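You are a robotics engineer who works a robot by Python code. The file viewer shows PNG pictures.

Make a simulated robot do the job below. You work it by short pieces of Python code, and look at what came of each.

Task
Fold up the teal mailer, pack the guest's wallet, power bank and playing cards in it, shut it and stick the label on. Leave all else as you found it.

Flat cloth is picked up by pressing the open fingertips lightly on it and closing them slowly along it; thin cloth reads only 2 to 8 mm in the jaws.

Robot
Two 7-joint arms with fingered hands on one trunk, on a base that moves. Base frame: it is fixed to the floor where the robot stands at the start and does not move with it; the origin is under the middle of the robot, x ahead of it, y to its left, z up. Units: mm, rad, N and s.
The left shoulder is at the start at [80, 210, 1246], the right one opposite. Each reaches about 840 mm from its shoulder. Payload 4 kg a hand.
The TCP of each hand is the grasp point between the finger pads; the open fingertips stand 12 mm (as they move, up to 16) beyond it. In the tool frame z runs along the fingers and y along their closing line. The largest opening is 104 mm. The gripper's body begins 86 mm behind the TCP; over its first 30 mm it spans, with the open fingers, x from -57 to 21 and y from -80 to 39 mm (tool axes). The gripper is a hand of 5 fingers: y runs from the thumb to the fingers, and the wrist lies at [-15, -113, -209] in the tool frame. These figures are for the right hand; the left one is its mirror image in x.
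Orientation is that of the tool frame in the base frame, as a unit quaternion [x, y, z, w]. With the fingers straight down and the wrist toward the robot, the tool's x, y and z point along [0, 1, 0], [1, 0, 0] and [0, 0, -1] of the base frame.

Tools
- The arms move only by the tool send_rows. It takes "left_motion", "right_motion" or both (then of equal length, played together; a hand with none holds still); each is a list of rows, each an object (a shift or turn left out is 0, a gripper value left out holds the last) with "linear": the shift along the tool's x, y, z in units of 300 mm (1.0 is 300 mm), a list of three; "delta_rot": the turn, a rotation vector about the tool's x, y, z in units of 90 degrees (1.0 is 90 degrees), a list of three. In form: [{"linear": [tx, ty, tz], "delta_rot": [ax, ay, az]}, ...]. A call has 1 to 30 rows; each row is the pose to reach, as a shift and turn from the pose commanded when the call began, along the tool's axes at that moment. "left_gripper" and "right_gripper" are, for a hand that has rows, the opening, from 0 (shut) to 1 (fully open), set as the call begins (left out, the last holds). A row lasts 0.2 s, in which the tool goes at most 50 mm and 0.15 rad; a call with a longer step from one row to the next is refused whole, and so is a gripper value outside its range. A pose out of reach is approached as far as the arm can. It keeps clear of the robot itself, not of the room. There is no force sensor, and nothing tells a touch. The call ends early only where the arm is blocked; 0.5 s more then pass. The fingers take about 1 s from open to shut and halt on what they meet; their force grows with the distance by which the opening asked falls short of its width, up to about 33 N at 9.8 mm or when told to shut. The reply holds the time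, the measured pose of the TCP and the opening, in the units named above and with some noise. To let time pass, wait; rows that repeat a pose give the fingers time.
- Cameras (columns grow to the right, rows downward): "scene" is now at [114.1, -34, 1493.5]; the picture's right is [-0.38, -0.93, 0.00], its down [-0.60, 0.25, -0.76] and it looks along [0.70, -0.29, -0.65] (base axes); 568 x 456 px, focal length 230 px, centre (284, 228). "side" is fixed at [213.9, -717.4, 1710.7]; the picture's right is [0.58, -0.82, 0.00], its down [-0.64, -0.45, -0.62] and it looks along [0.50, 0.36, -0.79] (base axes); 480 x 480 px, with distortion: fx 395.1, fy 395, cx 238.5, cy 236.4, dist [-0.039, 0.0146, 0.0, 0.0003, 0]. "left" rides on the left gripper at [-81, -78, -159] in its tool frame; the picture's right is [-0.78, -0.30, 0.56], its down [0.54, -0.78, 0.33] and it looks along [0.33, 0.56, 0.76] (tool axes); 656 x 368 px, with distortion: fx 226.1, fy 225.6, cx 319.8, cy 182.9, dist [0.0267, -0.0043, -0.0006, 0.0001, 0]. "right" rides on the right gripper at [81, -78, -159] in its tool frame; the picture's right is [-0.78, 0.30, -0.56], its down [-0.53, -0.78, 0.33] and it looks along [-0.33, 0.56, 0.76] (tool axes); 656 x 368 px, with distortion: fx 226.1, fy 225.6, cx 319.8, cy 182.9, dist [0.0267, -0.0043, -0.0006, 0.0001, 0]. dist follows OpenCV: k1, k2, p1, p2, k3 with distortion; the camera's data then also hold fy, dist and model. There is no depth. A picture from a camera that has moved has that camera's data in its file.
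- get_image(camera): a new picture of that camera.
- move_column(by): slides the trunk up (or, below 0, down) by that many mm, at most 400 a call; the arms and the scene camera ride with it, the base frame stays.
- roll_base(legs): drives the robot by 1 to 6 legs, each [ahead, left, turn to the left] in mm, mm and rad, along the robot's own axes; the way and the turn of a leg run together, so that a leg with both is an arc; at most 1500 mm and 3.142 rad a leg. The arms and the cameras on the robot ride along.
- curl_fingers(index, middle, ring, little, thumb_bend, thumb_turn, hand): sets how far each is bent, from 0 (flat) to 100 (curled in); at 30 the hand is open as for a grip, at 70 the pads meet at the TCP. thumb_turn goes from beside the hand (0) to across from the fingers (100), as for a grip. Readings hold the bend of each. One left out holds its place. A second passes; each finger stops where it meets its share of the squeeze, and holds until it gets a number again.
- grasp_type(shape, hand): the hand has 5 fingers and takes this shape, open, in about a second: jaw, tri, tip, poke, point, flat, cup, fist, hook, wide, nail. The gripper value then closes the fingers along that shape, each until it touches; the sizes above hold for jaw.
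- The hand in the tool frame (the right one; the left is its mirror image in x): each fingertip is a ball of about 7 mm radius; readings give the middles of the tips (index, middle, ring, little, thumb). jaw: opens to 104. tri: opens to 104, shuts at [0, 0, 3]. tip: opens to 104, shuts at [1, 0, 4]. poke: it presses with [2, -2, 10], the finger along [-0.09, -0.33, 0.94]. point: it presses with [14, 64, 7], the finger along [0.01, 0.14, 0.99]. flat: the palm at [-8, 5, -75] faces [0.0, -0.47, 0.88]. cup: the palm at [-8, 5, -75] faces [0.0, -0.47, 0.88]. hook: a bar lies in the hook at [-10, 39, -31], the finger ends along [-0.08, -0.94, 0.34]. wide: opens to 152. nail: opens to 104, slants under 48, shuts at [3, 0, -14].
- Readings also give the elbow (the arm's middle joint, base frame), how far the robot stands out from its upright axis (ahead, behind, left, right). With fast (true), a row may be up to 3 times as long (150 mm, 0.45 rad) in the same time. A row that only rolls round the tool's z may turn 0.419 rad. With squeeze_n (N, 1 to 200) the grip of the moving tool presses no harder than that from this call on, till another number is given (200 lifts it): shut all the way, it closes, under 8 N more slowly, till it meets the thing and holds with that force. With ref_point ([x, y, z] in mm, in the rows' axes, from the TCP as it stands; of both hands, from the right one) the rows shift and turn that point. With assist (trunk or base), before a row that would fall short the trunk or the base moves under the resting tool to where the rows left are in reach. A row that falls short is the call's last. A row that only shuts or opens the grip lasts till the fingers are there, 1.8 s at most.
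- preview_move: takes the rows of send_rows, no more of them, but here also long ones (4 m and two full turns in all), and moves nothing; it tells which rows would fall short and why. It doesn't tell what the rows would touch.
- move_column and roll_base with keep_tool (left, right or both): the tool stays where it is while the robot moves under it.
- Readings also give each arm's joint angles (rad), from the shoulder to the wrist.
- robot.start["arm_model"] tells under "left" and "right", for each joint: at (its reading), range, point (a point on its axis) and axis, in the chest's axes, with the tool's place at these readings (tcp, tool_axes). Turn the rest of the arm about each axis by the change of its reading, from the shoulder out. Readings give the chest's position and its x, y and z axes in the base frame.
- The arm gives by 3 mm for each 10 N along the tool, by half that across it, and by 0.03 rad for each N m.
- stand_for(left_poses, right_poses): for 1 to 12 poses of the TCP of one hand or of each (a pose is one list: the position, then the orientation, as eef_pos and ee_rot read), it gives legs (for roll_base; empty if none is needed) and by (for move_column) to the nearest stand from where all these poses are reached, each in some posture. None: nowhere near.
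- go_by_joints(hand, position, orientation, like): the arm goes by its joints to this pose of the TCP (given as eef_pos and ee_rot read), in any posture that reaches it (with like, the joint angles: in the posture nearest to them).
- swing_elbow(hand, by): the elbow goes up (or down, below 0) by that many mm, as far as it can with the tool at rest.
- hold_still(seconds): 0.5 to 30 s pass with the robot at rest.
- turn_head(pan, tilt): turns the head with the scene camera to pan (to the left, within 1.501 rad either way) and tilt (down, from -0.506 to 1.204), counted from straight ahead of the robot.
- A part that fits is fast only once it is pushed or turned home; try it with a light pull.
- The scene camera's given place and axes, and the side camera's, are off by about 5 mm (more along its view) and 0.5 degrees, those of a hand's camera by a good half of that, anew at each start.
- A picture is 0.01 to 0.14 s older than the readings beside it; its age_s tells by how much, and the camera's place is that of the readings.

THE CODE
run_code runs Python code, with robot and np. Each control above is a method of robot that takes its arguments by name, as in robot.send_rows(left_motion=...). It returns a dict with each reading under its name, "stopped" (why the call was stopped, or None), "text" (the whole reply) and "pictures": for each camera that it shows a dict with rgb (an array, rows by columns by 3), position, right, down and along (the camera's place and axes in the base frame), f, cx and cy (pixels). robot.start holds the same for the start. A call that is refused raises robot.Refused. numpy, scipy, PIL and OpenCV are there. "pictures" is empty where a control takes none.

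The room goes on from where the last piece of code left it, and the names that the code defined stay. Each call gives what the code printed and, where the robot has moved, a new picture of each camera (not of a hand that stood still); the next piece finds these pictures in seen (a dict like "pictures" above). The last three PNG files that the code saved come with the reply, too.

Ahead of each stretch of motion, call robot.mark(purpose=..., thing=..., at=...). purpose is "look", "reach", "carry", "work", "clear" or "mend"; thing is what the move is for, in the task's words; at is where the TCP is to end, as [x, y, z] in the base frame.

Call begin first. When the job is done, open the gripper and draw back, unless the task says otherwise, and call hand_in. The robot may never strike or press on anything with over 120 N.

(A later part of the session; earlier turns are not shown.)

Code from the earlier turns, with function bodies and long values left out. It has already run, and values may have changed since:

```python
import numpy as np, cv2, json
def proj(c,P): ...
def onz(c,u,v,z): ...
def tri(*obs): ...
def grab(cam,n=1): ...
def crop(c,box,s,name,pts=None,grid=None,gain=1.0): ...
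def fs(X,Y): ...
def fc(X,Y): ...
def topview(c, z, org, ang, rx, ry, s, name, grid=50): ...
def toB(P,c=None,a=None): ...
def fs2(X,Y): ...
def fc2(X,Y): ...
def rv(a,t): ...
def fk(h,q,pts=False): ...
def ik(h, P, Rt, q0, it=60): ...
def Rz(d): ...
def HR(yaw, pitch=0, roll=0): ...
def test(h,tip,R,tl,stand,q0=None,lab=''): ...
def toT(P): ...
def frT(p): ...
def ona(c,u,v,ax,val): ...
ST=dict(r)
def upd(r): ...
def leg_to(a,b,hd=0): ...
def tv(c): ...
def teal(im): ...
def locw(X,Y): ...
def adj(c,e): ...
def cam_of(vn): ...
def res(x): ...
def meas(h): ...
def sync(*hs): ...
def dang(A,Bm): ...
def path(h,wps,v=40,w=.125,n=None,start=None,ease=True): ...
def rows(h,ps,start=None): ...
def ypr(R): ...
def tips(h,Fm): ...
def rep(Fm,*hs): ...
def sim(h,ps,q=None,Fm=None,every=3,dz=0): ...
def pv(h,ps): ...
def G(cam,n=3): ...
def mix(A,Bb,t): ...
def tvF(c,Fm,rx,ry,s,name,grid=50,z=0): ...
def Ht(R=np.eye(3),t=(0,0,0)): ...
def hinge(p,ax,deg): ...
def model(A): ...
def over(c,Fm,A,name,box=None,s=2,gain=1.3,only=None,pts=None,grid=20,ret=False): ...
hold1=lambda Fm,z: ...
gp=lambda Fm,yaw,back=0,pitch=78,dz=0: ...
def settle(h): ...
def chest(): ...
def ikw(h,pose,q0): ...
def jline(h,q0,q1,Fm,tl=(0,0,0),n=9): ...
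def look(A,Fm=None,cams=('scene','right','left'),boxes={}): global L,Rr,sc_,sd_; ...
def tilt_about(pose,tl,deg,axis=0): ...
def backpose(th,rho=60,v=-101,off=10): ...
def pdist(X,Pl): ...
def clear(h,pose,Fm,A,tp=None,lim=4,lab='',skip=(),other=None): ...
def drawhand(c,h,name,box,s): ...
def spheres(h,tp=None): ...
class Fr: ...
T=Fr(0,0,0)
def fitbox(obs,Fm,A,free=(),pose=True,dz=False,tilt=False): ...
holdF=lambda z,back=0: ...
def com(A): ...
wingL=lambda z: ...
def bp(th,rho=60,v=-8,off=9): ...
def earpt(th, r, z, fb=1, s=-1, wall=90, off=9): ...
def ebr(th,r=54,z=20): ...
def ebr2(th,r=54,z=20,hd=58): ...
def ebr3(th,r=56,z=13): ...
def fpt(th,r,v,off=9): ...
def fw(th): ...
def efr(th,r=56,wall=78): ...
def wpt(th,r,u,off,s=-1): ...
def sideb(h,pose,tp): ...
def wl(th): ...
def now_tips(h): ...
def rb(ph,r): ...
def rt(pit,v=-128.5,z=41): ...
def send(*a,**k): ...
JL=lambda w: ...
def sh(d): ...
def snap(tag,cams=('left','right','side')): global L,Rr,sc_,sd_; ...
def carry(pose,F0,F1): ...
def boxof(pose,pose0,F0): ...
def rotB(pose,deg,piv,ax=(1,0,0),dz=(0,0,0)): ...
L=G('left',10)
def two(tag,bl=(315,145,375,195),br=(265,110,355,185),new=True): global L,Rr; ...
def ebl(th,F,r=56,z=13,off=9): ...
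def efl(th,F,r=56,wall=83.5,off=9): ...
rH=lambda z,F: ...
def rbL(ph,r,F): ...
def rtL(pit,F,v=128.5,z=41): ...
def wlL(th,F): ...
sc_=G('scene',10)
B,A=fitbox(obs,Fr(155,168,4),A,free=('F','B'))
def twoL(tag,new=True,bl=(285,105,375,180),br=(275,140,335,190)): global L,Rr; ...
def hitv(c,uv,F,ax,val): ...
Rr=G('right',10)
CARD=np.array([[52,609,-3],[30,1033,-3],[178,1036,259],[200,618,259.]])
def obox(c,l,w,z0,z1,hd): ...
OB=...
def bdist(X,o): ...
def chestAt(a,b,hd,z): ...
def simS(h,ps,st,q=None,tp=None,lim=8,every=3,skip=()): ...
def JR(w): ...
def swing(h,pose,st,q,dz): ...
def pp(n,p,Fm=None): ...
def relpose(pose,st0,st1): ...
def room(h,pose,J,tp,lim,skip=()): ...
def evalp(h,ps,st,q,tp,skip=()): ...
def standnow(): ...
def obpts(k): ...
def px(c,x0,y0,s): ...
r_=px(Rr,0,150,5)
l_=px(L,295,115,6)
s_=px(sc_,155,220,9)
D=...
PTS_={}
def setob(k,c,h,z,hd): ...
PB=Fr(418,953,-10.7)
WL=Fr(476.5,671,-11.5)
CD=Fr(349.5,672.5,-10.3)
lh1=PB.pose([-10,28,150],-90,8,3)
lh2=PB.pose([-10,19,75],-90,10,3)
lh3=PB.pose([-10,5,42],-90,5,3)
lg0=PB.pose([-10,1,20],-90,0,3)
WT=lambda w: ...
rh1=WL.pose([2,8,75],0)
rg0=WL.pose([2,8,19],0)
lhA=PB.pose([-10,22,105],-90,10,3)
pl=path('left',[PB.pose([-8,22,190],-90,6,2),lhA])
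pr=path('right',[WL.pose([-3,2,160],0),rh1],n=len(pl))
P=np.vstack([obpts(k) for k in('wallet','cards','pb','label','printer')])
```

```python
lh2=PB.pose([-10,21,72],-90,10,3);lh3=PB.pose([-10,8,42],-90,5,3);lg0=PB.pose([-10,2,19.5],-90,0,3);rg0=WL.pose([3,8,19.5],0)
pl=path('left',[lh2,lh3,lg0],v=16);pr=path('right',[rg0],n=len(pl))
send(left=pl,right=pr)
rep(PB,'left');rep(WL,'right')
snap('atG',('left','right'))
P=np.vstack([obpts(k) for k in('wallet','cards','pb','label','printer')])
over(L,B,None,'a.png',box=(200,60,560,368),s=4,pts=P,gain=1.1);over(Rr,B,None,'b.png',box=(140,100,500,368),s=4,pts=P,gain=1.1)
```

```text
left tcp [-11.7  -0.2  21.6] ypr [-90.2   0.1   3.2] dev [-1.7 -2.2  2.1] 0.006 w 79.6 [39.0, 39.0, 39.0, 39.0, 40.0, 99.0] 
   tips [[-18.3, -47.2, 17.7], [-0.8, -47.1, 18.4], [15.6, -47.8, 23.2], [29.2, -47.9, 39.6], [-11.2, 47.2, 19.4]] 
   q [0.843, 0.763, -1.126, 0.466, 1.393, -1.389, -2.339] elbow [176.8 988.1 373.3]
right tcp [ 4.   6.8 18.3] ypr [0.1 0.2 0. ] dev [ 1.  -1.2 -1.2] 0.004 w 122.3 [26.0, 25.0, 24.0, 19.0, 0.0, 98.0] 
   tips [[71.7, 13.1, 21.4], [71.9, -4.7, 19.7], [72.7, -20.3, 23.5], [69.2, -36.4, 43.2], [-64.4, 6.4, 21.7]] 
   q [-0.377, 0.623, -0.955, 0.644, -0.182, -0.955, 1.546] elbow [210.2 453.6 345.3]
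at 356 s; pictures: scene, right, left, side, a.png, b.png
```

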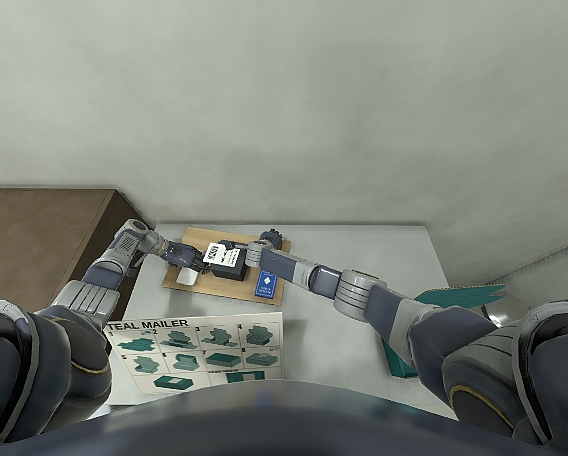

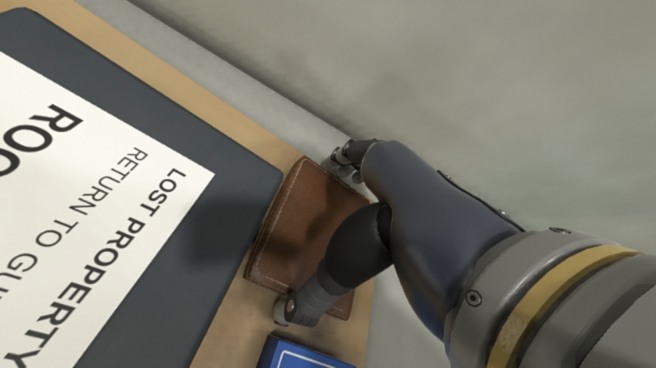

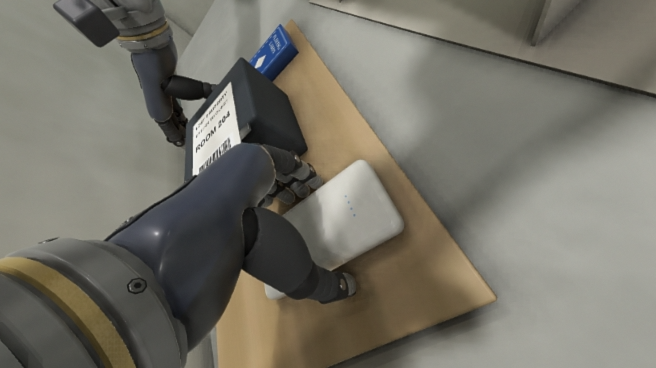

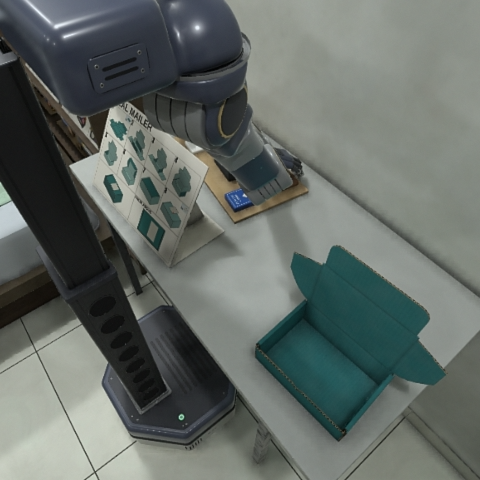

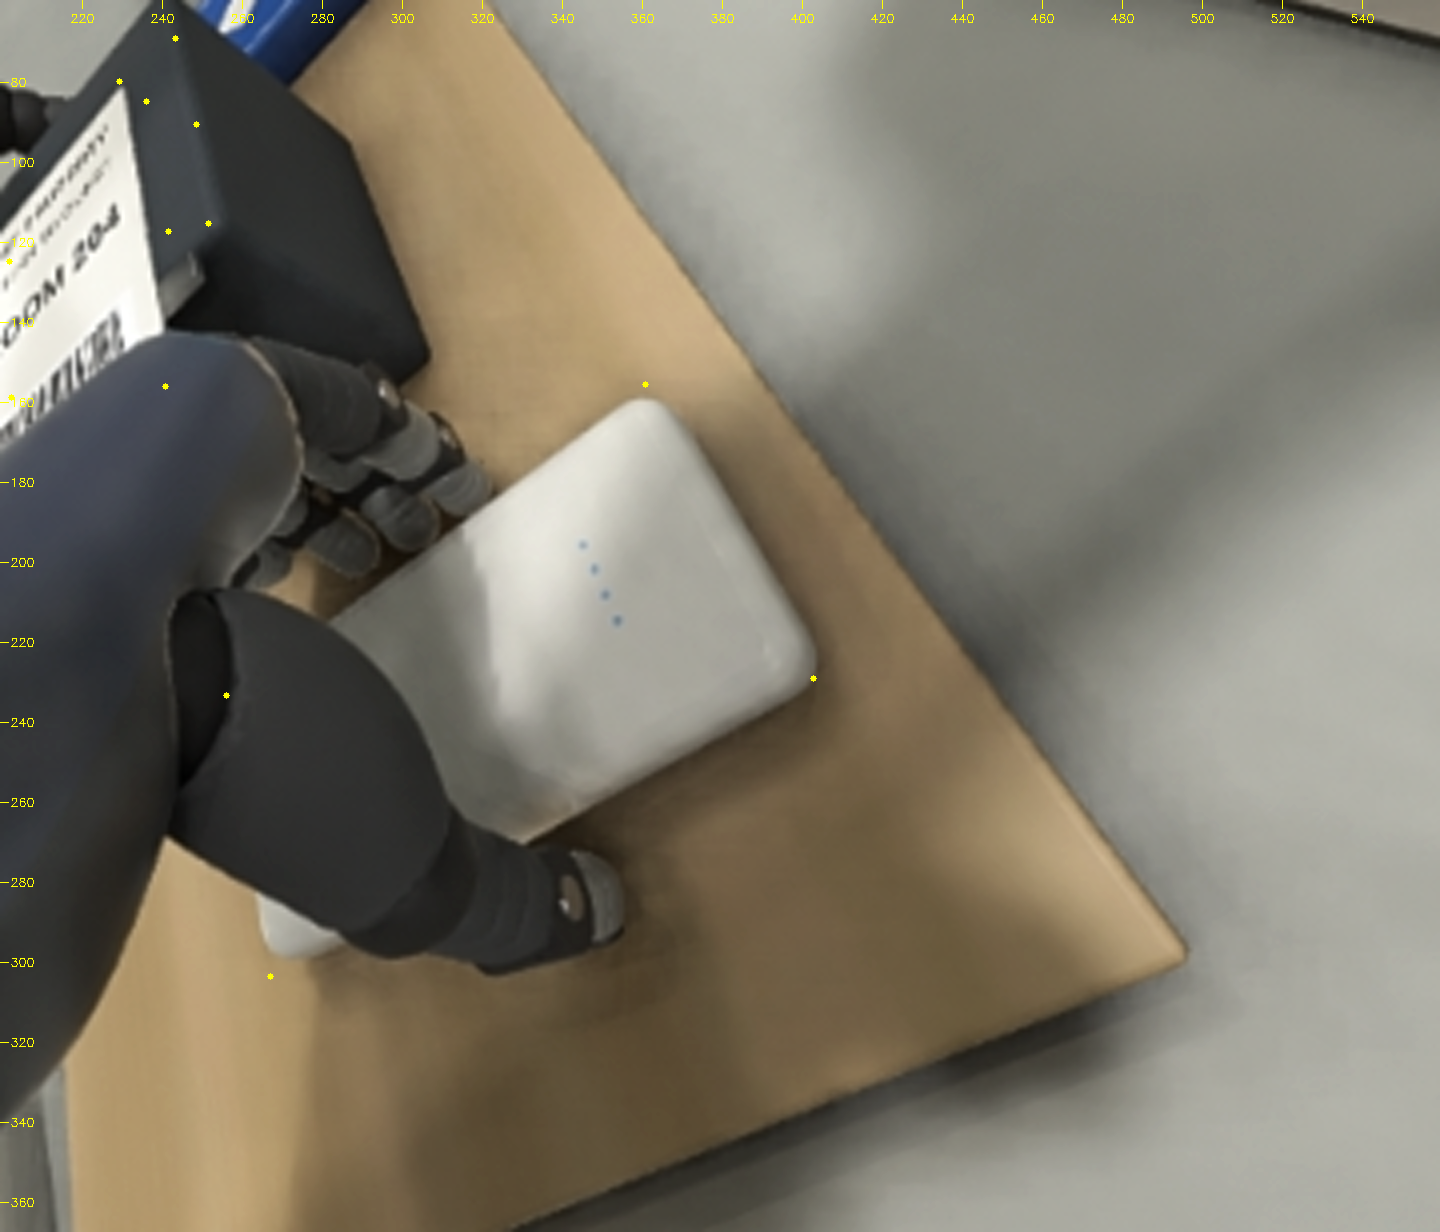

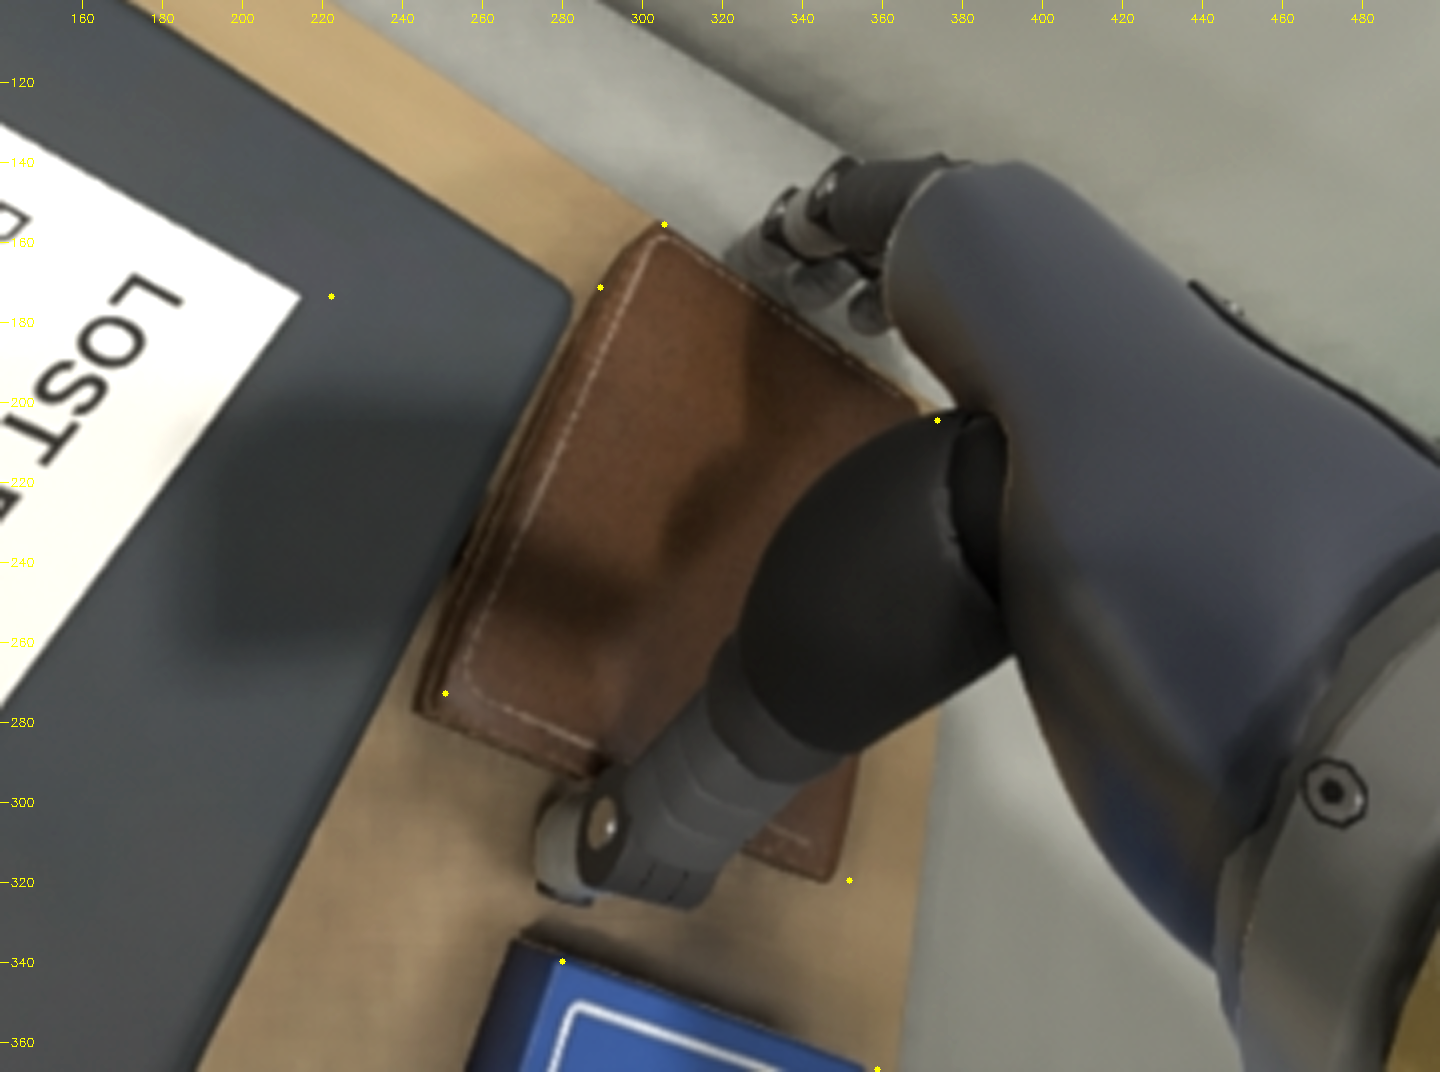

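```python
lg1=PB.pose([-10,2,18],-90,0,3);rg1=WL.pose([-2,8,19.5],0)
send(left=[lg1]*4,right=[rg1]*4,lg=0,rg=0,squeeze_n=20)
rep(PB,'left');rep(WL,'right');print(ST['text'][-400:])
snap('gripG',('left','right'))
over(L,B,None,'a.png',box=(200,60,560,368),s=4,pts=P,gain=1.1);over(Rr,B,None,'b.png',box=(140,100,500,368),s=4,pts=P,gain=1.1)
```

```text
left tcp [-11.4  -1.2  21.1] ypr [-90.1   0.2   3.2] dev [-1.4 -3.2  3.1] 0.005 w 67.3 [46.0, 45.0, 45.0, 55.0, 43.0, 99.0] 
   tips [[-17.1, -40.4, 17.2], [-0.4, -41.0, 17.5], [15.5, -40.4, 23.4], [30.2, -30.2, 35.8], [-11.9, 41.4, 17.5]] 
   q [0.829, 0.766, -1.119, 0.447, 1.401, -1.388, -2.347] elbow [179.9 987.5 375.5]
right tcp [-3.3  7.5 21.5] ypr [ 0.1  0.3 -0. ] dev [-1.3 -0.5  2. ] 0.005 w 106.2 [28.0, 30.0, 30.0, 34.0, 34.0, 97.0] 
   tips [[58.4, 13.6, 20.5], [55.8, -2.8, 18.9], [57.0, -19.6, 21.9], [52.2, -35.5, 40.4], [-62.3, 6.8, 19.3]] 
   q [-0.37, 0.611, -0.958, 0.672, -0.19, -0.97, 1.548] elbow [210.6 450.  343.4]
ow a turn about the tool's z of: [0.698, -2.269]
right joints allow a turn about the tool's z of: [0.524, -1.047]
trunk travel left (down, up): [-815.0, 25.0]
robot x, y, heading: [511.6, -205.1, -0.285]
stands out: [577.0, 270.0, 510.0, 293.0]
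chest position: [511.7, -207.4, 1440.4]
chest axes: [[0.9591, -0.283, -0.0013], [0.283, 0.9591, -0.0005], [0.0014, 0.0001, 1.0]]
head pan, tilt: [0.0, 1.0]
at 357 s; pictures: scene, right, left, side, a.png, b.png
```

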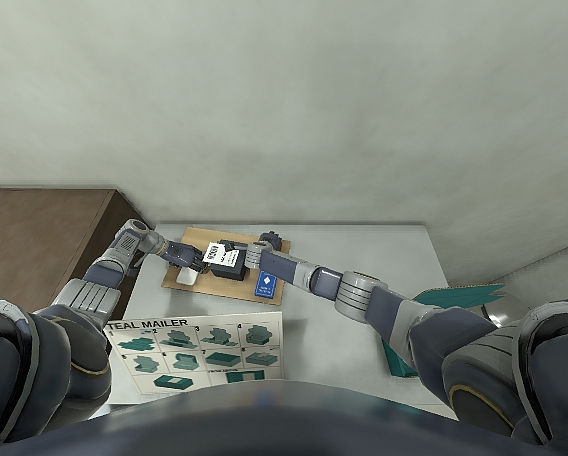

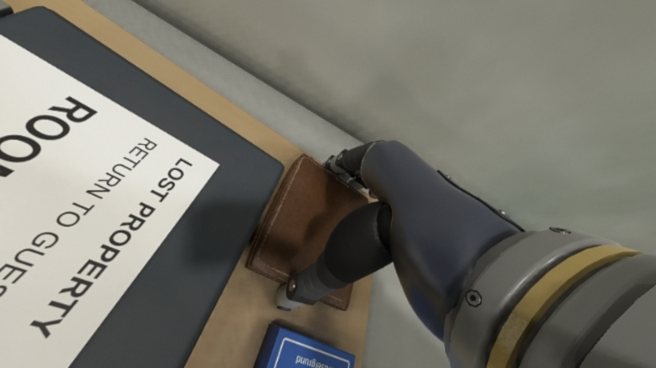

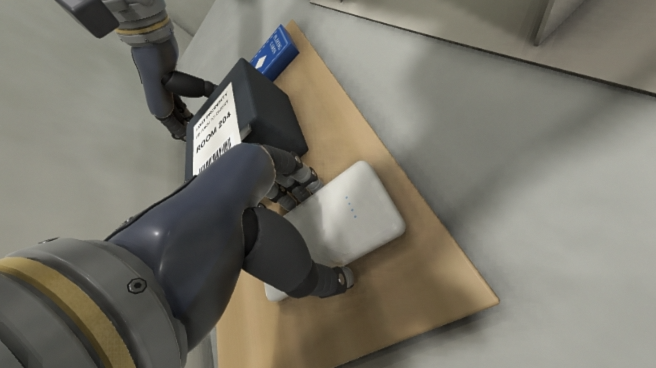

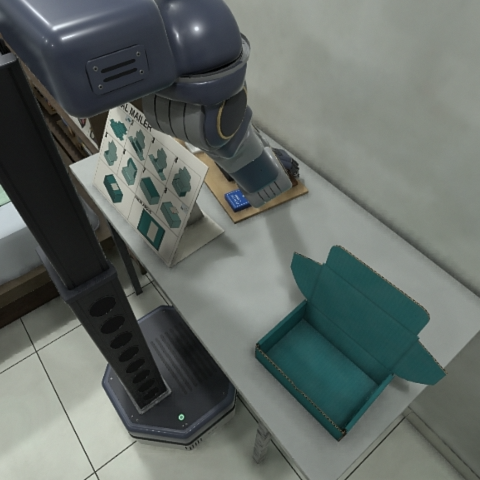

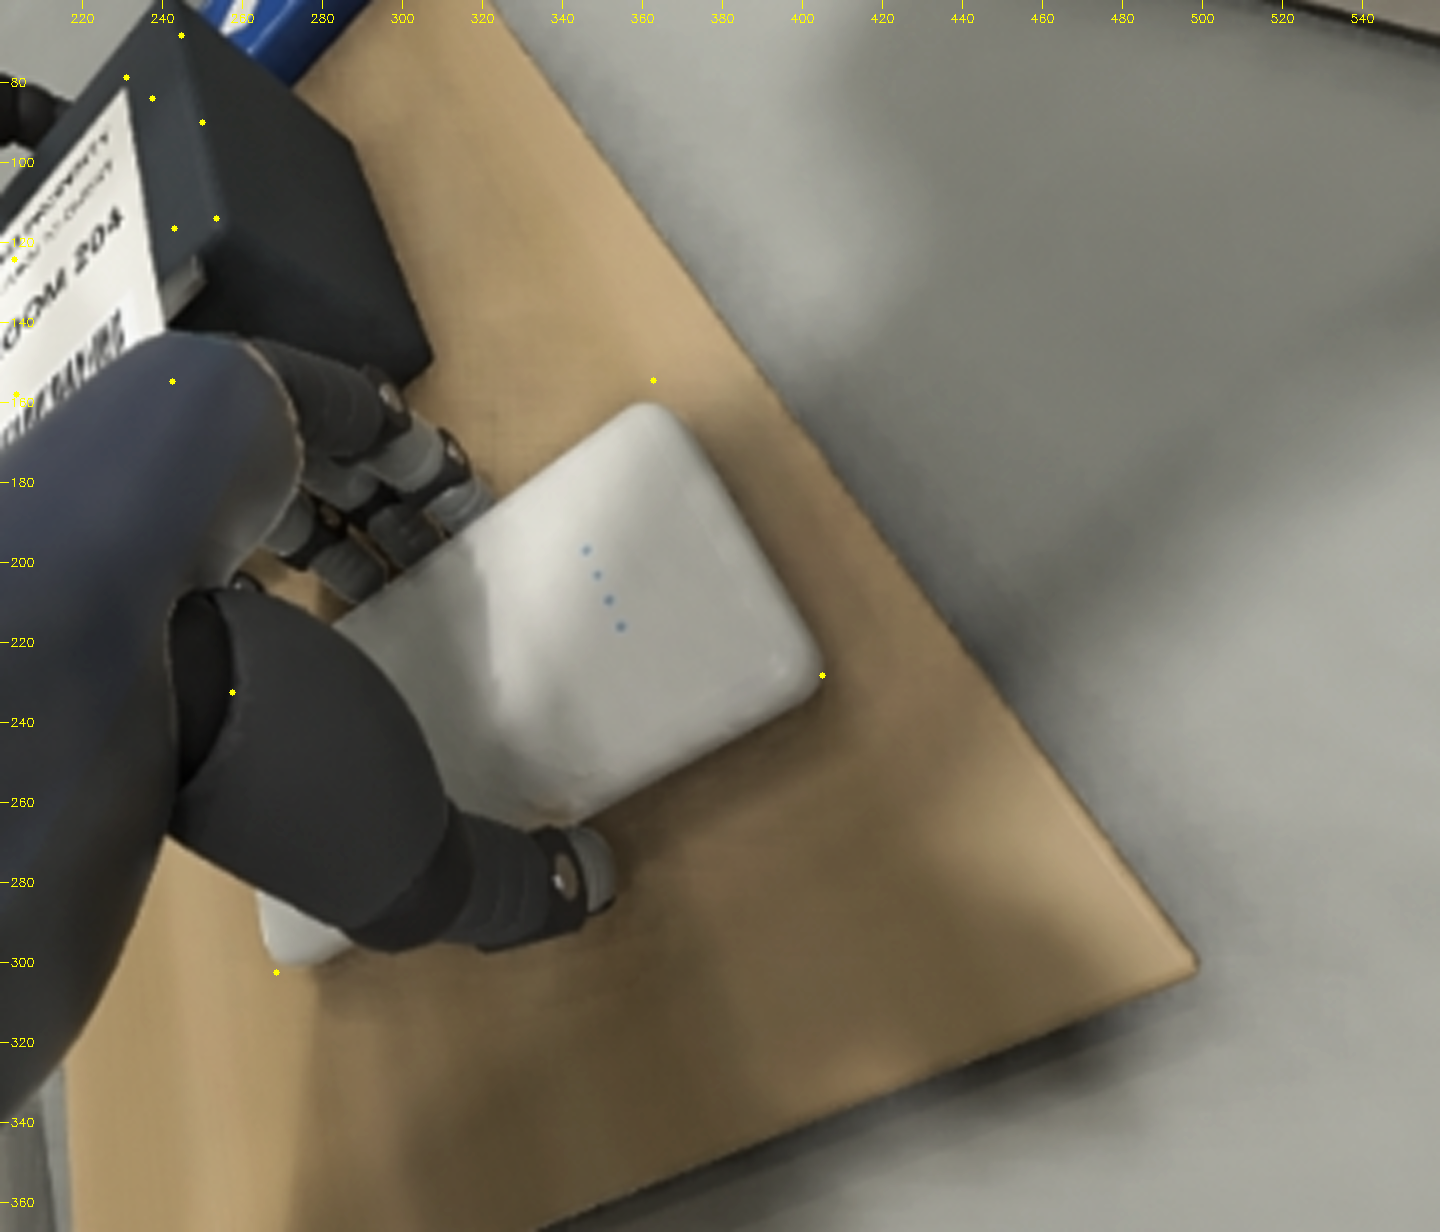

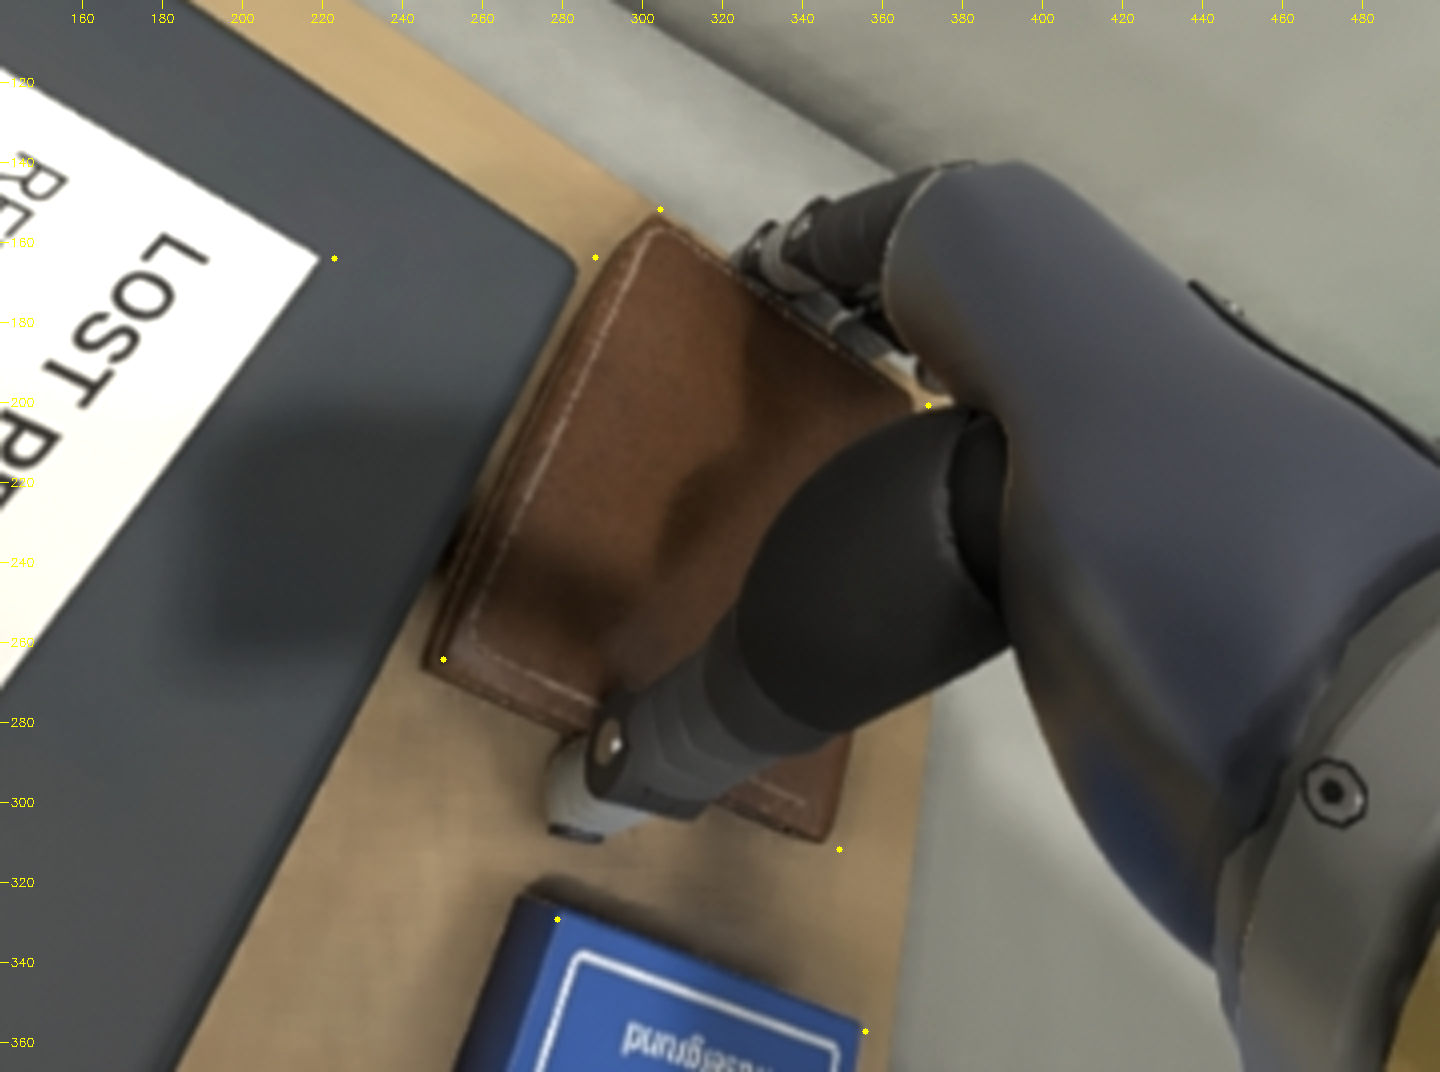

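```python
def inhand(h,Fm,zc):
    P,R=meas(h);return (R.T@(Fm.w([0,0,zc])-P),R.T@Fm.R)
HW=inhand('right',Fr(475.5,672,-11.5),16);HP=inhand('left',Fr(418,953.5,-10.7),15);print(HW[0],HP[0])
robot.mark(purpose='carry',thing='wallet and power bank',at=B.w([0,0,14]).tolist())
pl=path('left',[PB.pose([-10,6,30],-90,0,3),PB.pose([-10,26,52],-90,0,3)],v=10);pr=path('right',[WL.pose([-2,8,52],0)],n=len(pl))
send(left=pl,right=pr)
rep(PB,'left');rep(WL,'right')
snap('liftG',('left','right'))
def heldpts(h,H,hs):
    P,R=meas(h);return np.array([P+R@(H[0]+H[1]@(np.array(hs)*[sx,sy,1])) for sx,sy in((-1,-1),(1,-1),(1,1),(-1,1))])
over(L,B,None,'a.png',box=(200,60,560,368),s=4,pts=heldpts('left',HP,(68.5,34.5,8)),gain=1.1);over(Rr,B,None,'b.png',box=(140,100,500,368),s=4,pts=heldpts('right',HW,(53,44,8.5)),gain=1.1)
```

```text
[-6.7  2.1  5.5] [11.  -1.7  6.7]
left tcp [-10.4  23.9  53.9] ypr [-90.1   0.1   3.2] dev [-0.4 -2.1  1.9] 0.004 w 62.8 [47.0, 47.0, 47.0, 52.0, 46.0, 99.0] 
   tips [[-16.6, -13.6, 49.4], [1.3, -13.9, 50.7], [17.7, -13.9, 54.1], [31.1, -8.3, 68.4], [-10.5, 63.9, 51.3]] 
   q [0.911, 0.815, -1.169, 0.536, 1.417, -1.459, -2.304] elbow [ 172.3 1004.9  387.4]
right tcp [-0.8  7.1 50.3] ypr [ 0.1  0.4 -0.1] dev [ 1.2 -0.9 -1.7] 0.007 w 99.8 [28.0, 30.0, 30.0, 34.0, 34.0, 97.0] 
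   tips [[60.9, 13.2, 49.4], [58.2, -3.2, 47.8], [58.4, -19.7, 50.8], [54.7, -35.8, 69.3], [-59.8, 6.4, 48.0]] 
   q [-0.293, 0.599, -0.984, 0.827, -0.173, -1.075, 1.484] elbow [209.6 435.6 342.6]
at 359 s; pictures: scene, right, left, side, a.png, b.png
```

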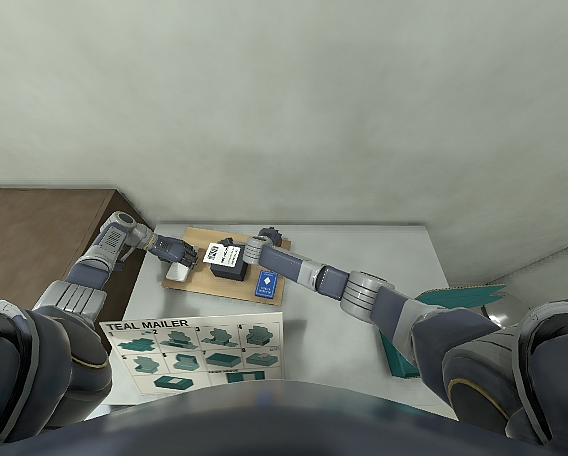

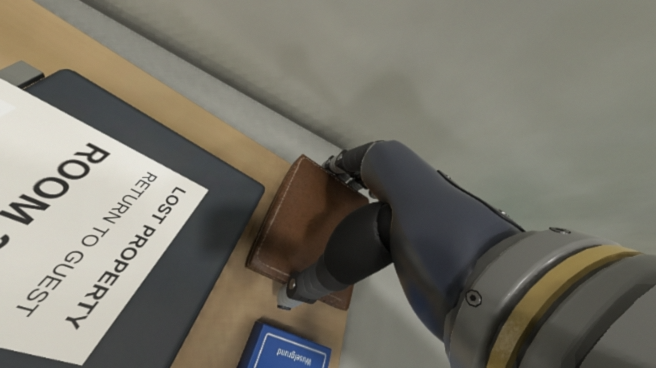

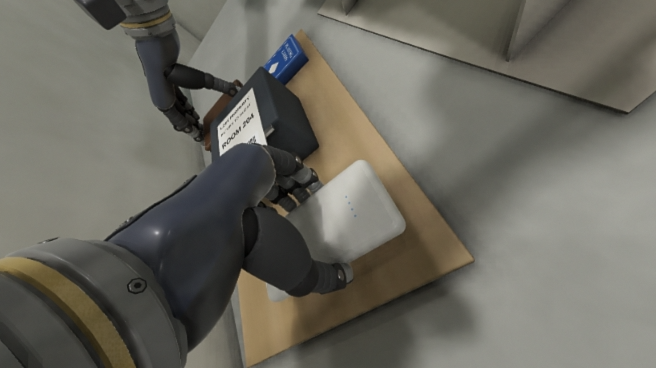

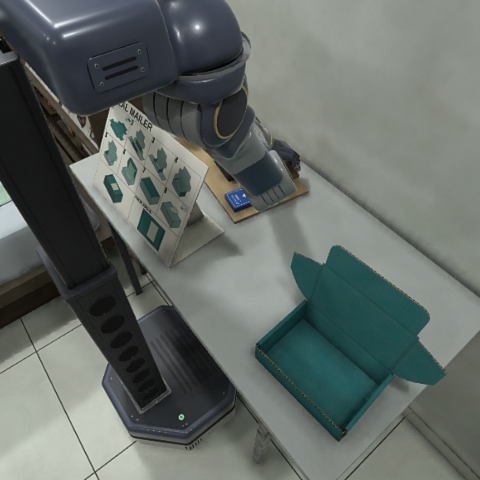

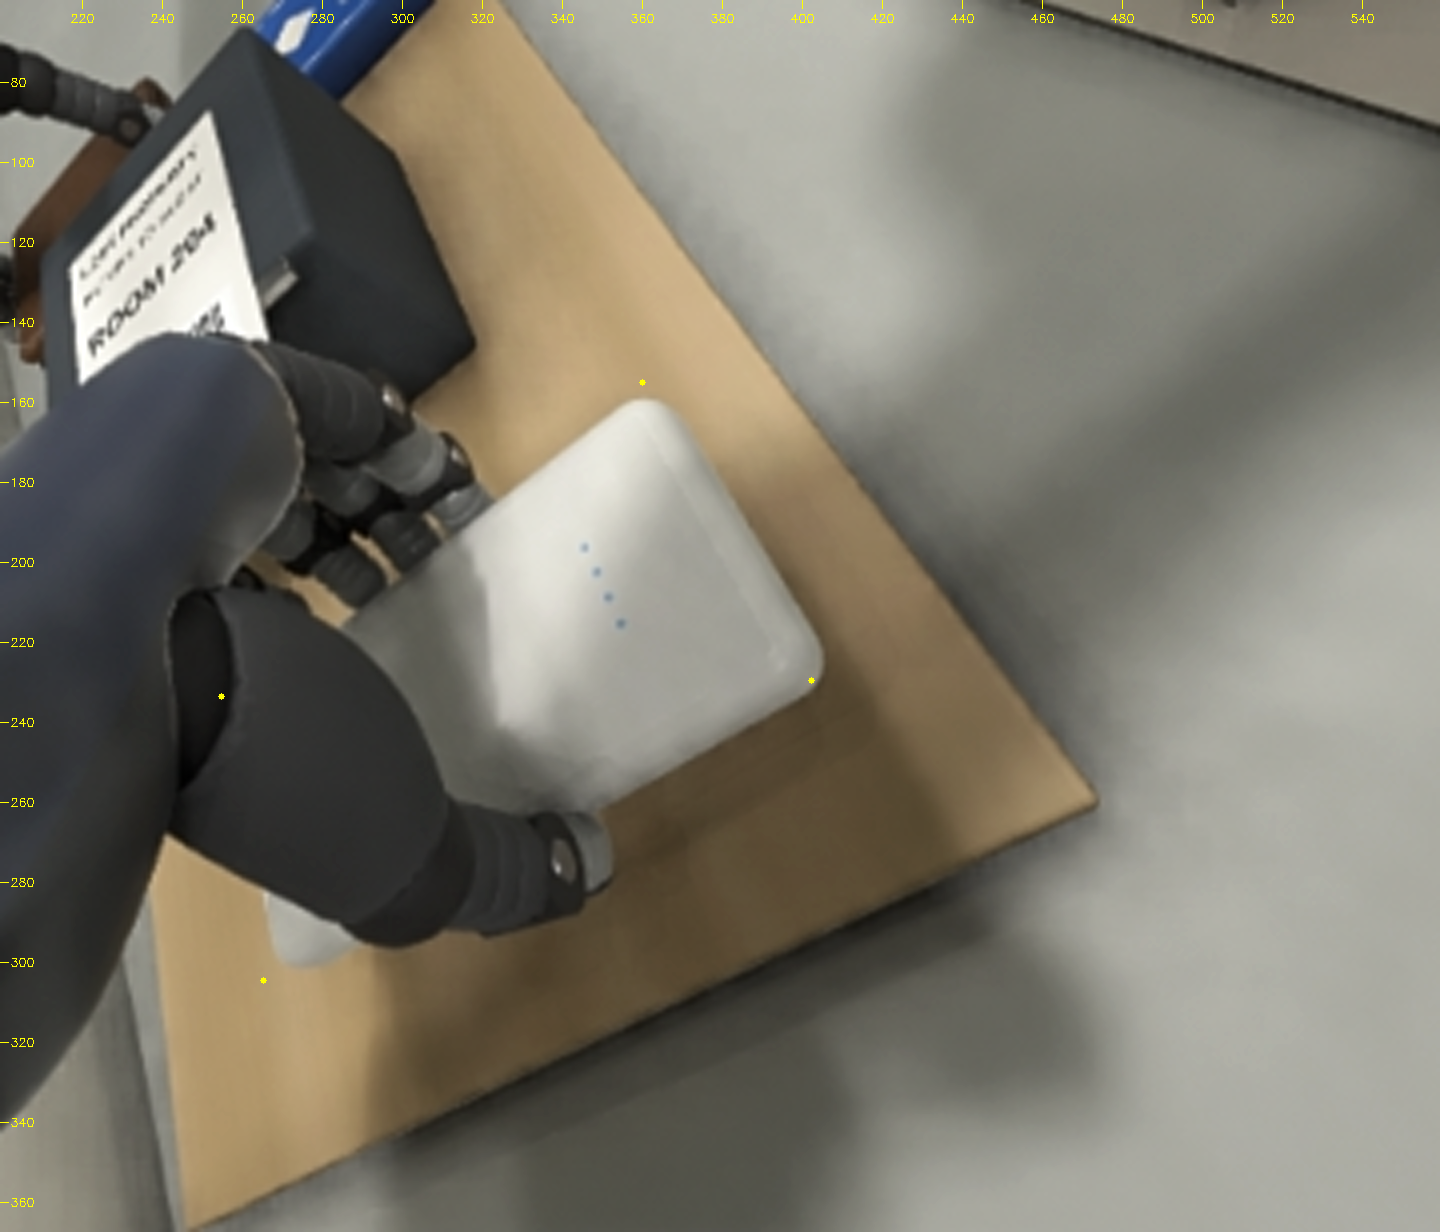

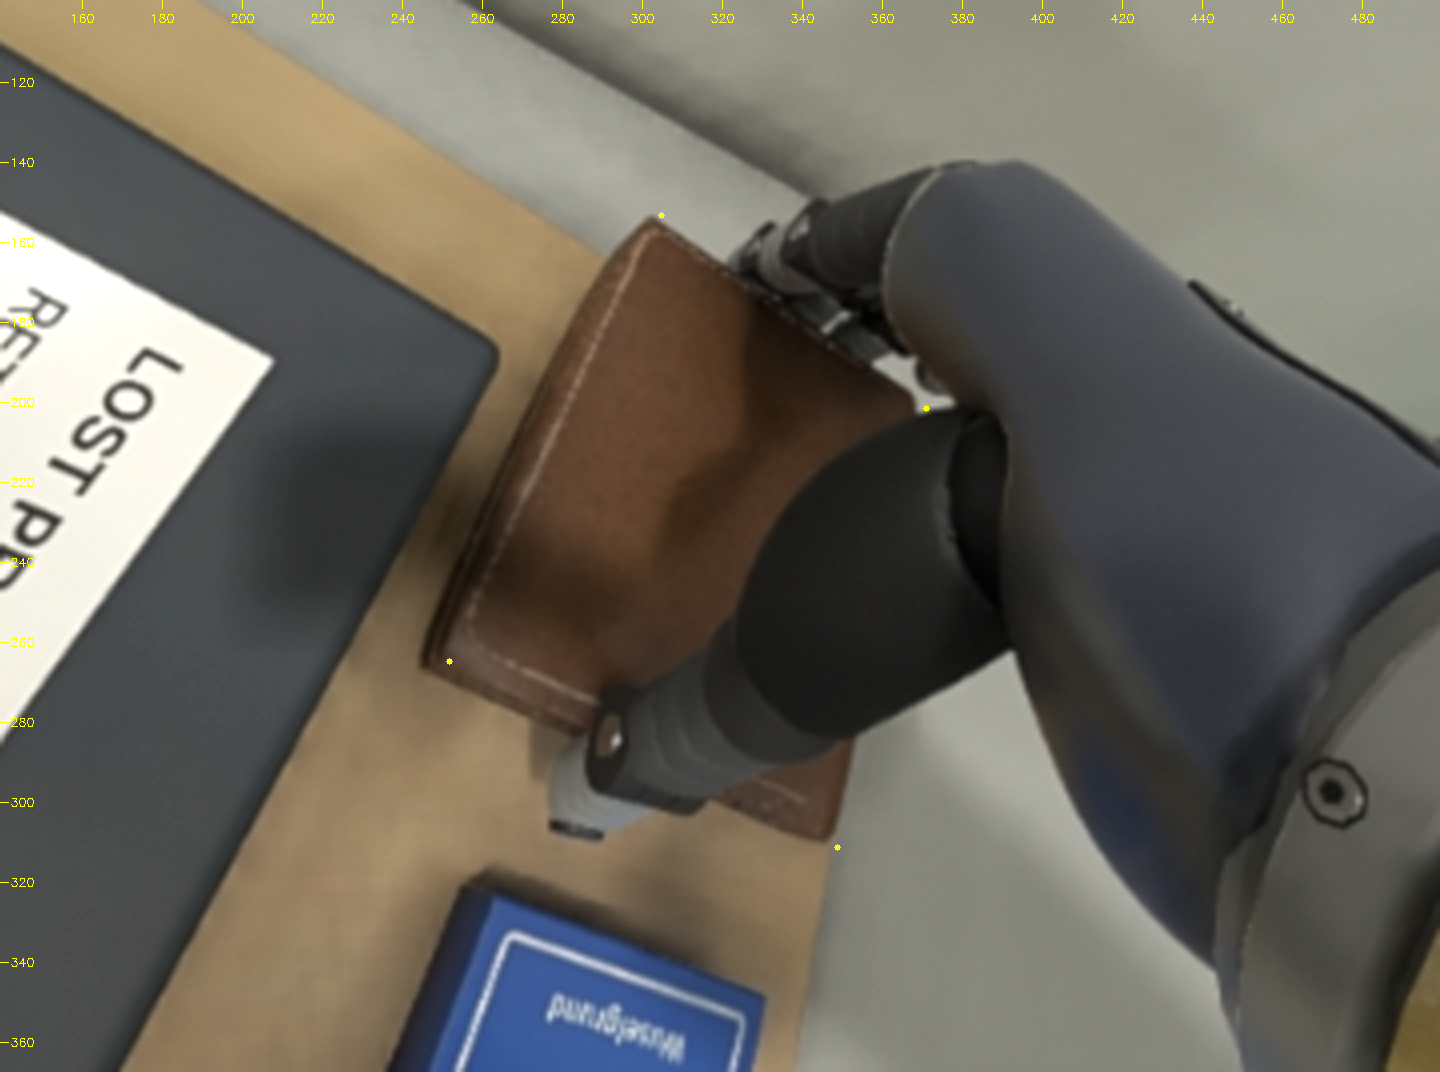

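```python
def objpose(Hh,Fo,c):
    R=Fo.R@Hh[1].T;return (Fo.w(c)-R@Hh[0],R)
def BF(phi): return Fr(B.a,B.b,B.phi+phi)
def atbox(Hh,u,v,z,phi):
    R=(B.R@Rz(phi))@Hh[1].T;return (B.w([u,v,z])-R@Hh[0],R)
qr=np.array(ST['right_joint angles']);S1=standnow()
cg=CD.pose([-8,0,20],90);ch=CD.pose([-8,-10,110],90)
for st,trel in [((-117,520,0,1440),(430,-90,170,30)),((-150,500,10,1440),(420,-130,170,30)),((-185,460,25,1440),(370,-200,170,30)),((-200,430,35,1440),(330,-250,170,30)),((-140,470,15,1440),(400,-140,170,30))]:
    C,Ax=chestAt(*S1);tr=T.pose([S1[0]+trel[0],S1[1]+trel[1],trel[2]],trel[3])
    e0,m0,o0,qs=evalp('right',path('right',[WL.pose([-10,0,100],3),tr]),S1,qr,None,('wallet','tray'));w={}
    for t in np.linspace(0,1,10):
        s_=tuple(np.array(S1)*(1-t)+np.array(st)*t)
        for k,v in evalp('right',[relpose(tr,S1,s_)],s_,qs[-1],None)[2].items(): w[k]=min(w.get(k,99),v)
    t2=relpose(tr,S1,st);pp('  at stop',t2)
    e1,m1,o1,q1=evalp('right',path('right',[atbox(HW,-15,140,150,65),atbox(HW,-5,10,120,88),atbox(HW,-3,0,70,90),atbox(HW,-3,0,10,90)],start=t2),st,qs[-1],None,('table',))
    e2,m2,o2,q2=evalp('right',path('right',[atbox(HW,-8,0,105,90),B.pose([-25,130,150],85),B.pose([10,290,150],80),ch,cg],start=atbox(HW,-3,0,10,90)),st,q1[-1],JR(100),('table','tray','cards','wallet'))
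    print(st,'lift e%.0f'%e0,o0,'drive',w,'\n   place e%.0f m%.2f'%(e1,m1),o1,q1[0].round(2).tolist(),q1[-1].round(2).tolist(),'\n   cards e%.0f m%.2f'%(e2,m2),o2,q2[len(q2)//2].round(2).tolist(),q2[-1].round(2).tolist())
```

```text
at stop [313.3 431.5 168.7] [30.2 -0.   0. ]
(-117, 520, 0, 1440) lift e0 {} drive {} 
   place e0 m0.03 {'litP:box.fL': 11, 'litD:box.fL': 9, 'fore:box.tuck': 31, 'fore:box.lid': 30, 'fore:box.fR': 30} [1.0, -0.2, -1.01, 1.85, 0.21, -1.22, -0.65] [-1.44, -0.41, 1.82, 1.04, 0.93, -1.61, -2.31] 
   cards e0 m0.03 {'fore:box.lid': 35, 'fore:box.tuck': 34, 'fore:box.fR': 37, 'idxP:card': 38, 'idxD:card': 42, 'palm:card': 40, 'cam:card': 26} [-0.57, -0.24, 0.24, 1.9, 0.64, -1.38, -1.15] [-0.63, 0.7, 0.18, 0.37, 0.59, -0.74, -1.3]
  at stop [286.4 446.5 168.7] [40.2 -0.   0. ]
(-150, 500, 10, 1440) lift e0 {} drive {} 
   place e0 m0.03 {'fore:box.tuck': 31, 'fore:box.lid': 30, 'fore:box.fR': 30} [1.0, -0.24, -0.85, 1.89, 0.28, -1.27, -0.8] [-1.25, -0.39, 1.83, 1.06, 0.9, -1.62, -2.32] 
   cards e0 m0.03 {'fore:box.lid': 35, 'fore:box.tuck': 34, 'fore:box.fR': 37, 'idxP:card': 38, 'idxD:card': 42, 'palm:card': 40, 'cam:card': 26} [-0.39, -0.25, 0.21, 1.9, 0.63, -1.37, -1.14] [-0.46, 0.7, 0.16, 0.37, 0.61, -0.73, -1.29]
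  at stop [234.9 436.6 168.7] [55.2 -0.   0. ]
(-185, 460, 25, 1440) lift e0 {} drive {} 
   place e0 m0.03 {'fore:box.tuck': 31, 'fore:box.lid': 30, 'fore:box.fR': 30} [0.91, -0.32, -0.42, 2.0, 0.44, -1.39, -1.1] [-0.89, -0.37, 1.75, 1.1, 0.89, -1.63, -2.32] 
   cards e0 m0.03 {'fore:box.lid': 35, 'fore:box.tuck': 34, 'fore:box.fR': 37, 'idxP:card': 38, 'idxD:card': 42, 'palm:card': 40, 'cam:card': 26} [-0.06, -0.28, 0.13, 1.92, 0.61, -1.35, -1.13] [-0.2, 0.66, 0.06, 0.43, 0.65, -0.73, -1.23]
  at stop [213.8 416.  168.7] [65.2 -0.   0. ]
(-200, 430, 35, 1440) lift e0 {} drive {'fore:box.tuck': 38, 'thD:box.fL': -6, 'thM:box.fL': 6} 
   place e0 m0.03 {'fore:box.tuck': 31, 'fore:box.lid': 30, 'fore:box.fR': 30} [0.87, -0.35, -0.14, 2.03, 0.57, -1.49, -1.27] [-0.64, -0.36, 1.71, 1.12, 0.87, -1.64, -2.34] 
   cards e0 m0.03 {'fore:box.lid': 35, 'fore:box.tuck': 34, 'fore:box.fR': 37, 'idxP:card': 38, 'idxD:card': 42, 'palm:card': 40, 'cam:card': 26} [0.16, -0.31, 0.08, 1.95, 0.6, -1.34, -1.13] [-0.01, 0.61, -0.03, 0.5, 0.68, -0.73, -1.17]
  at stop [282.7 439.8 168.7] [45.2 -0.   0. ]
(-140, 470, 15, 1440) lift e0 {} drive {} 
   place e0 m0.03 {'fore:box.tuck': 31, 'fore:box.lid': 30, 'fore:box.fR': 30} [0.92, -0.32, -0.7, 1.95, 0.29, -1.28, -0.89] [-0.87, -0.3, 1.65, 1.17, 0.8, -1.66, -2.35] 
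   cards e0 m0.03 {'fore:box.lid': 35, 'fore:box.tuck': 34, 'fore:box.fR': 37, 'idxP:card': 38, 'idxD:card': 42, 'palm:card': 40, 'cam:card': 26} [-0.13, -0.31, -0.03, 1.95, 0.56, -1.32, -1.09] [-0.36, 0.64, -0.14, 0.46, 0.75, -0.69, -1.12]
at 359 s; pictures: none, as the robot has not moved
```

```python
Sc=(-150,500,10,1440);SL=(-390,170,0,1440)
ql=np.array(ST['left_joint angles'])
def objclear(h,pose,Hh,hs,lab=''):
    P,R=pose;g=np.array([[x,y,z] for x in np.linspace(-1,1,5) for y in(-1,0,1) for z in(-1,1)])*hs;W=P+(Hh[0]+g@Hh[1].T)@R.T;X=T.l(W);o={}
    D={k:bdist(X,OB[k]) for k in('printer','label')};D['card']=pdist(X,CARD);M=model(A)
    for k in('lid','tuck','fL','fR','F','B','iL','iR'): D[k]=pdist(B.l(W),M[k])
    return {k:round(float(d.min())) for k,d in D.items() if d.min()<(40 if k=='card' else 15)}
def drivecheck(h,pose,sa,sb,q,Hh=None,hs=None,tp=None,n=16):
    w={}
    for t in np.linspace(0,1,n):
        s_=tuple(np.array(sa)*(1-t)+np.array(sb)*t);pz=relpose(pose,sa,s_)
        o=evalp(h,[pz],s_,q,tp)[2]
        if Hh is not None: o.update({'obj:'+k:v for k,v in objclear(h,pz,Hh,hs).items()})
        for k,v in o.items(): w[k]=min(w.get(k,99),v)
    return w
def pathobj(h,ps,Hh,hs):
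    w={}
    for p in ps:
        for k,v in objclear(h,p,Hh,hs).items(): w[k]=min(w.get(k,99),v)
    return w
for lt2 in [T.pose([450,900,322],-40),T.pose([440,920,322],-60),T.pose([470,880,320],-20)]:
    pl=path('left',[PB.pose([-10,32,100],-90,0,3),T.pose([430,960,190],-85),lt2])
    e,m,o,qs=evalp('left',pl,S1,ql,None,('pb','tray'))
    print('e%.0f'%e,o,pathobj('left',pl,HP,(68.5,34.5,8)),qs[-1].round(2).tolist(),drivecheck('left',lt2,S1,Sc,qs[-1],HP,(68.5,34.5,8)),drivecheck('left',relpose(lt2,S1,Sc),Sc,SL,qs[-1],HP,(68.5,34.5,8)))
rt2=T.pose([S1[0]+420,S1[1]-130,170],30)
pr=path('right',[WL.pose([-8,-5,95],3),rt2]);q=simS('right',pr,None,skip=('wallet','tray'));print(pathobj('right',pr,HW,(53,44,9)),drivecheck('right',rt2,S1,Sc,q,HW,(53,44,9)))
```

```text
e0 {} {} [1.21, 0.8, -1.08, 1.73, 1.12, -1.48, -0.51] {} {}
e0 {} {} [1.19, 0.89, -1.04, 1.56, 1.36, -1.59, -0.91] {} {}
e0 {} {} [1.13, 0.75, -1.11, 1.82, 0.81, -1.42, -0.07] {} {'obj:card': 40}
0 e0 [-0.23, 0.57, -0.99, 0.95, -0.17, -1.13, 1.41] el [208. 427. 342.] wr [358. 680. 283.] {}
3 e0 [0.27, 0.34, -1.11, 1.47, -0.14, -1.14, 0.8] el [138. 367. 314.] wr [334. 592. 349.] {}
6 e0 [0.95, -0.08, -1.04, 1.8, 0.19, -1.17, -0.43] el [ 21. 426. 301.] wr [311. 446. 379.] {}
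7 e0 [0.99, -0.1, -0.96, 1.82, 0.27, -1.22, -0.6] el [ 17. 436. 302.] wr [307. 420. 379.] {}
{} {}
at 359 s; pictures: none, as the robot has not moved
```

```python
lt2=T.pose([450,900,322],-40)
pl=path('left',[PB.pose([-10,32,100],-90,0,3),T.pose([432,962,190],-85),lt2],v=32,w=.11);pr=path('right',[WL.pose([-8,-5,95],3),rt2],n=len(pl))
send(left=pl,right=pr);rep(T)
snap('trav2',('left','right'))
print(drivecheck('left',meas('left'),S1,Sc,np.array(ST['left_joint angles']),HP,(68.5,34.5,8)),drivecheck('right',meas('right'),S1,Sc,np.array(ST['right_joint angles']),HW,(53,44,9)))
over(L,B,None,'a.png',box=(200,60,560,368),s=4,pts=heldpts('left',HP,(68.5,34.5,8)),gain=1.1);over(Rr,B,None,'b.png',box=(140,100,500,368),s=4,pts=heldpts('right',HW,(53,44,8.5)),gain=1.1)
```

```text
left tcp [447.2 897.  323.7] ypr [-39.8   0.1  -0.1] dev [-2.8 -3.   1.7] 0.005 w 62.4 [47.0, 46.0, 47.0, 52.0, 46.0, 100.0] 
   tips [[471.9, 868.1, 319.6], [483.5, 881.8, 319.8], [494.2, 894.5, 322.3], [499.0, 909.1, 335.7], [416.2, 922.9, 320.6]] 
   q [1.21, 0.806, -1.066, 1.745, 1.124, -1.489, -0.492] elbow [ 112.5 1032.2  384. ]
right tcp [397.4 489.  168.9] ypr [30.  -0.  -0.2] dev [-0.5 -0.2 -1.1] 0.003 w 99.8 [28.0, 30.0, 30.0, 34.0, 30.0, 97.0] 
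   tips [[447.2, 524.4, 166.8], [453.7, 509.5, 166.0], [462.0, 495.3, 169.1], [467.0, 479.5, 187.6], [346.6, 459.1, 167.0]] 
   q [0.922, -0.096, -0.908, 1.831, 0.269, -1.222, -0.588] elbow [ 11.9 430.4 299.2]
{} {}
at 362 s; pictures: scene, right, left, side, a.png, b.png
```

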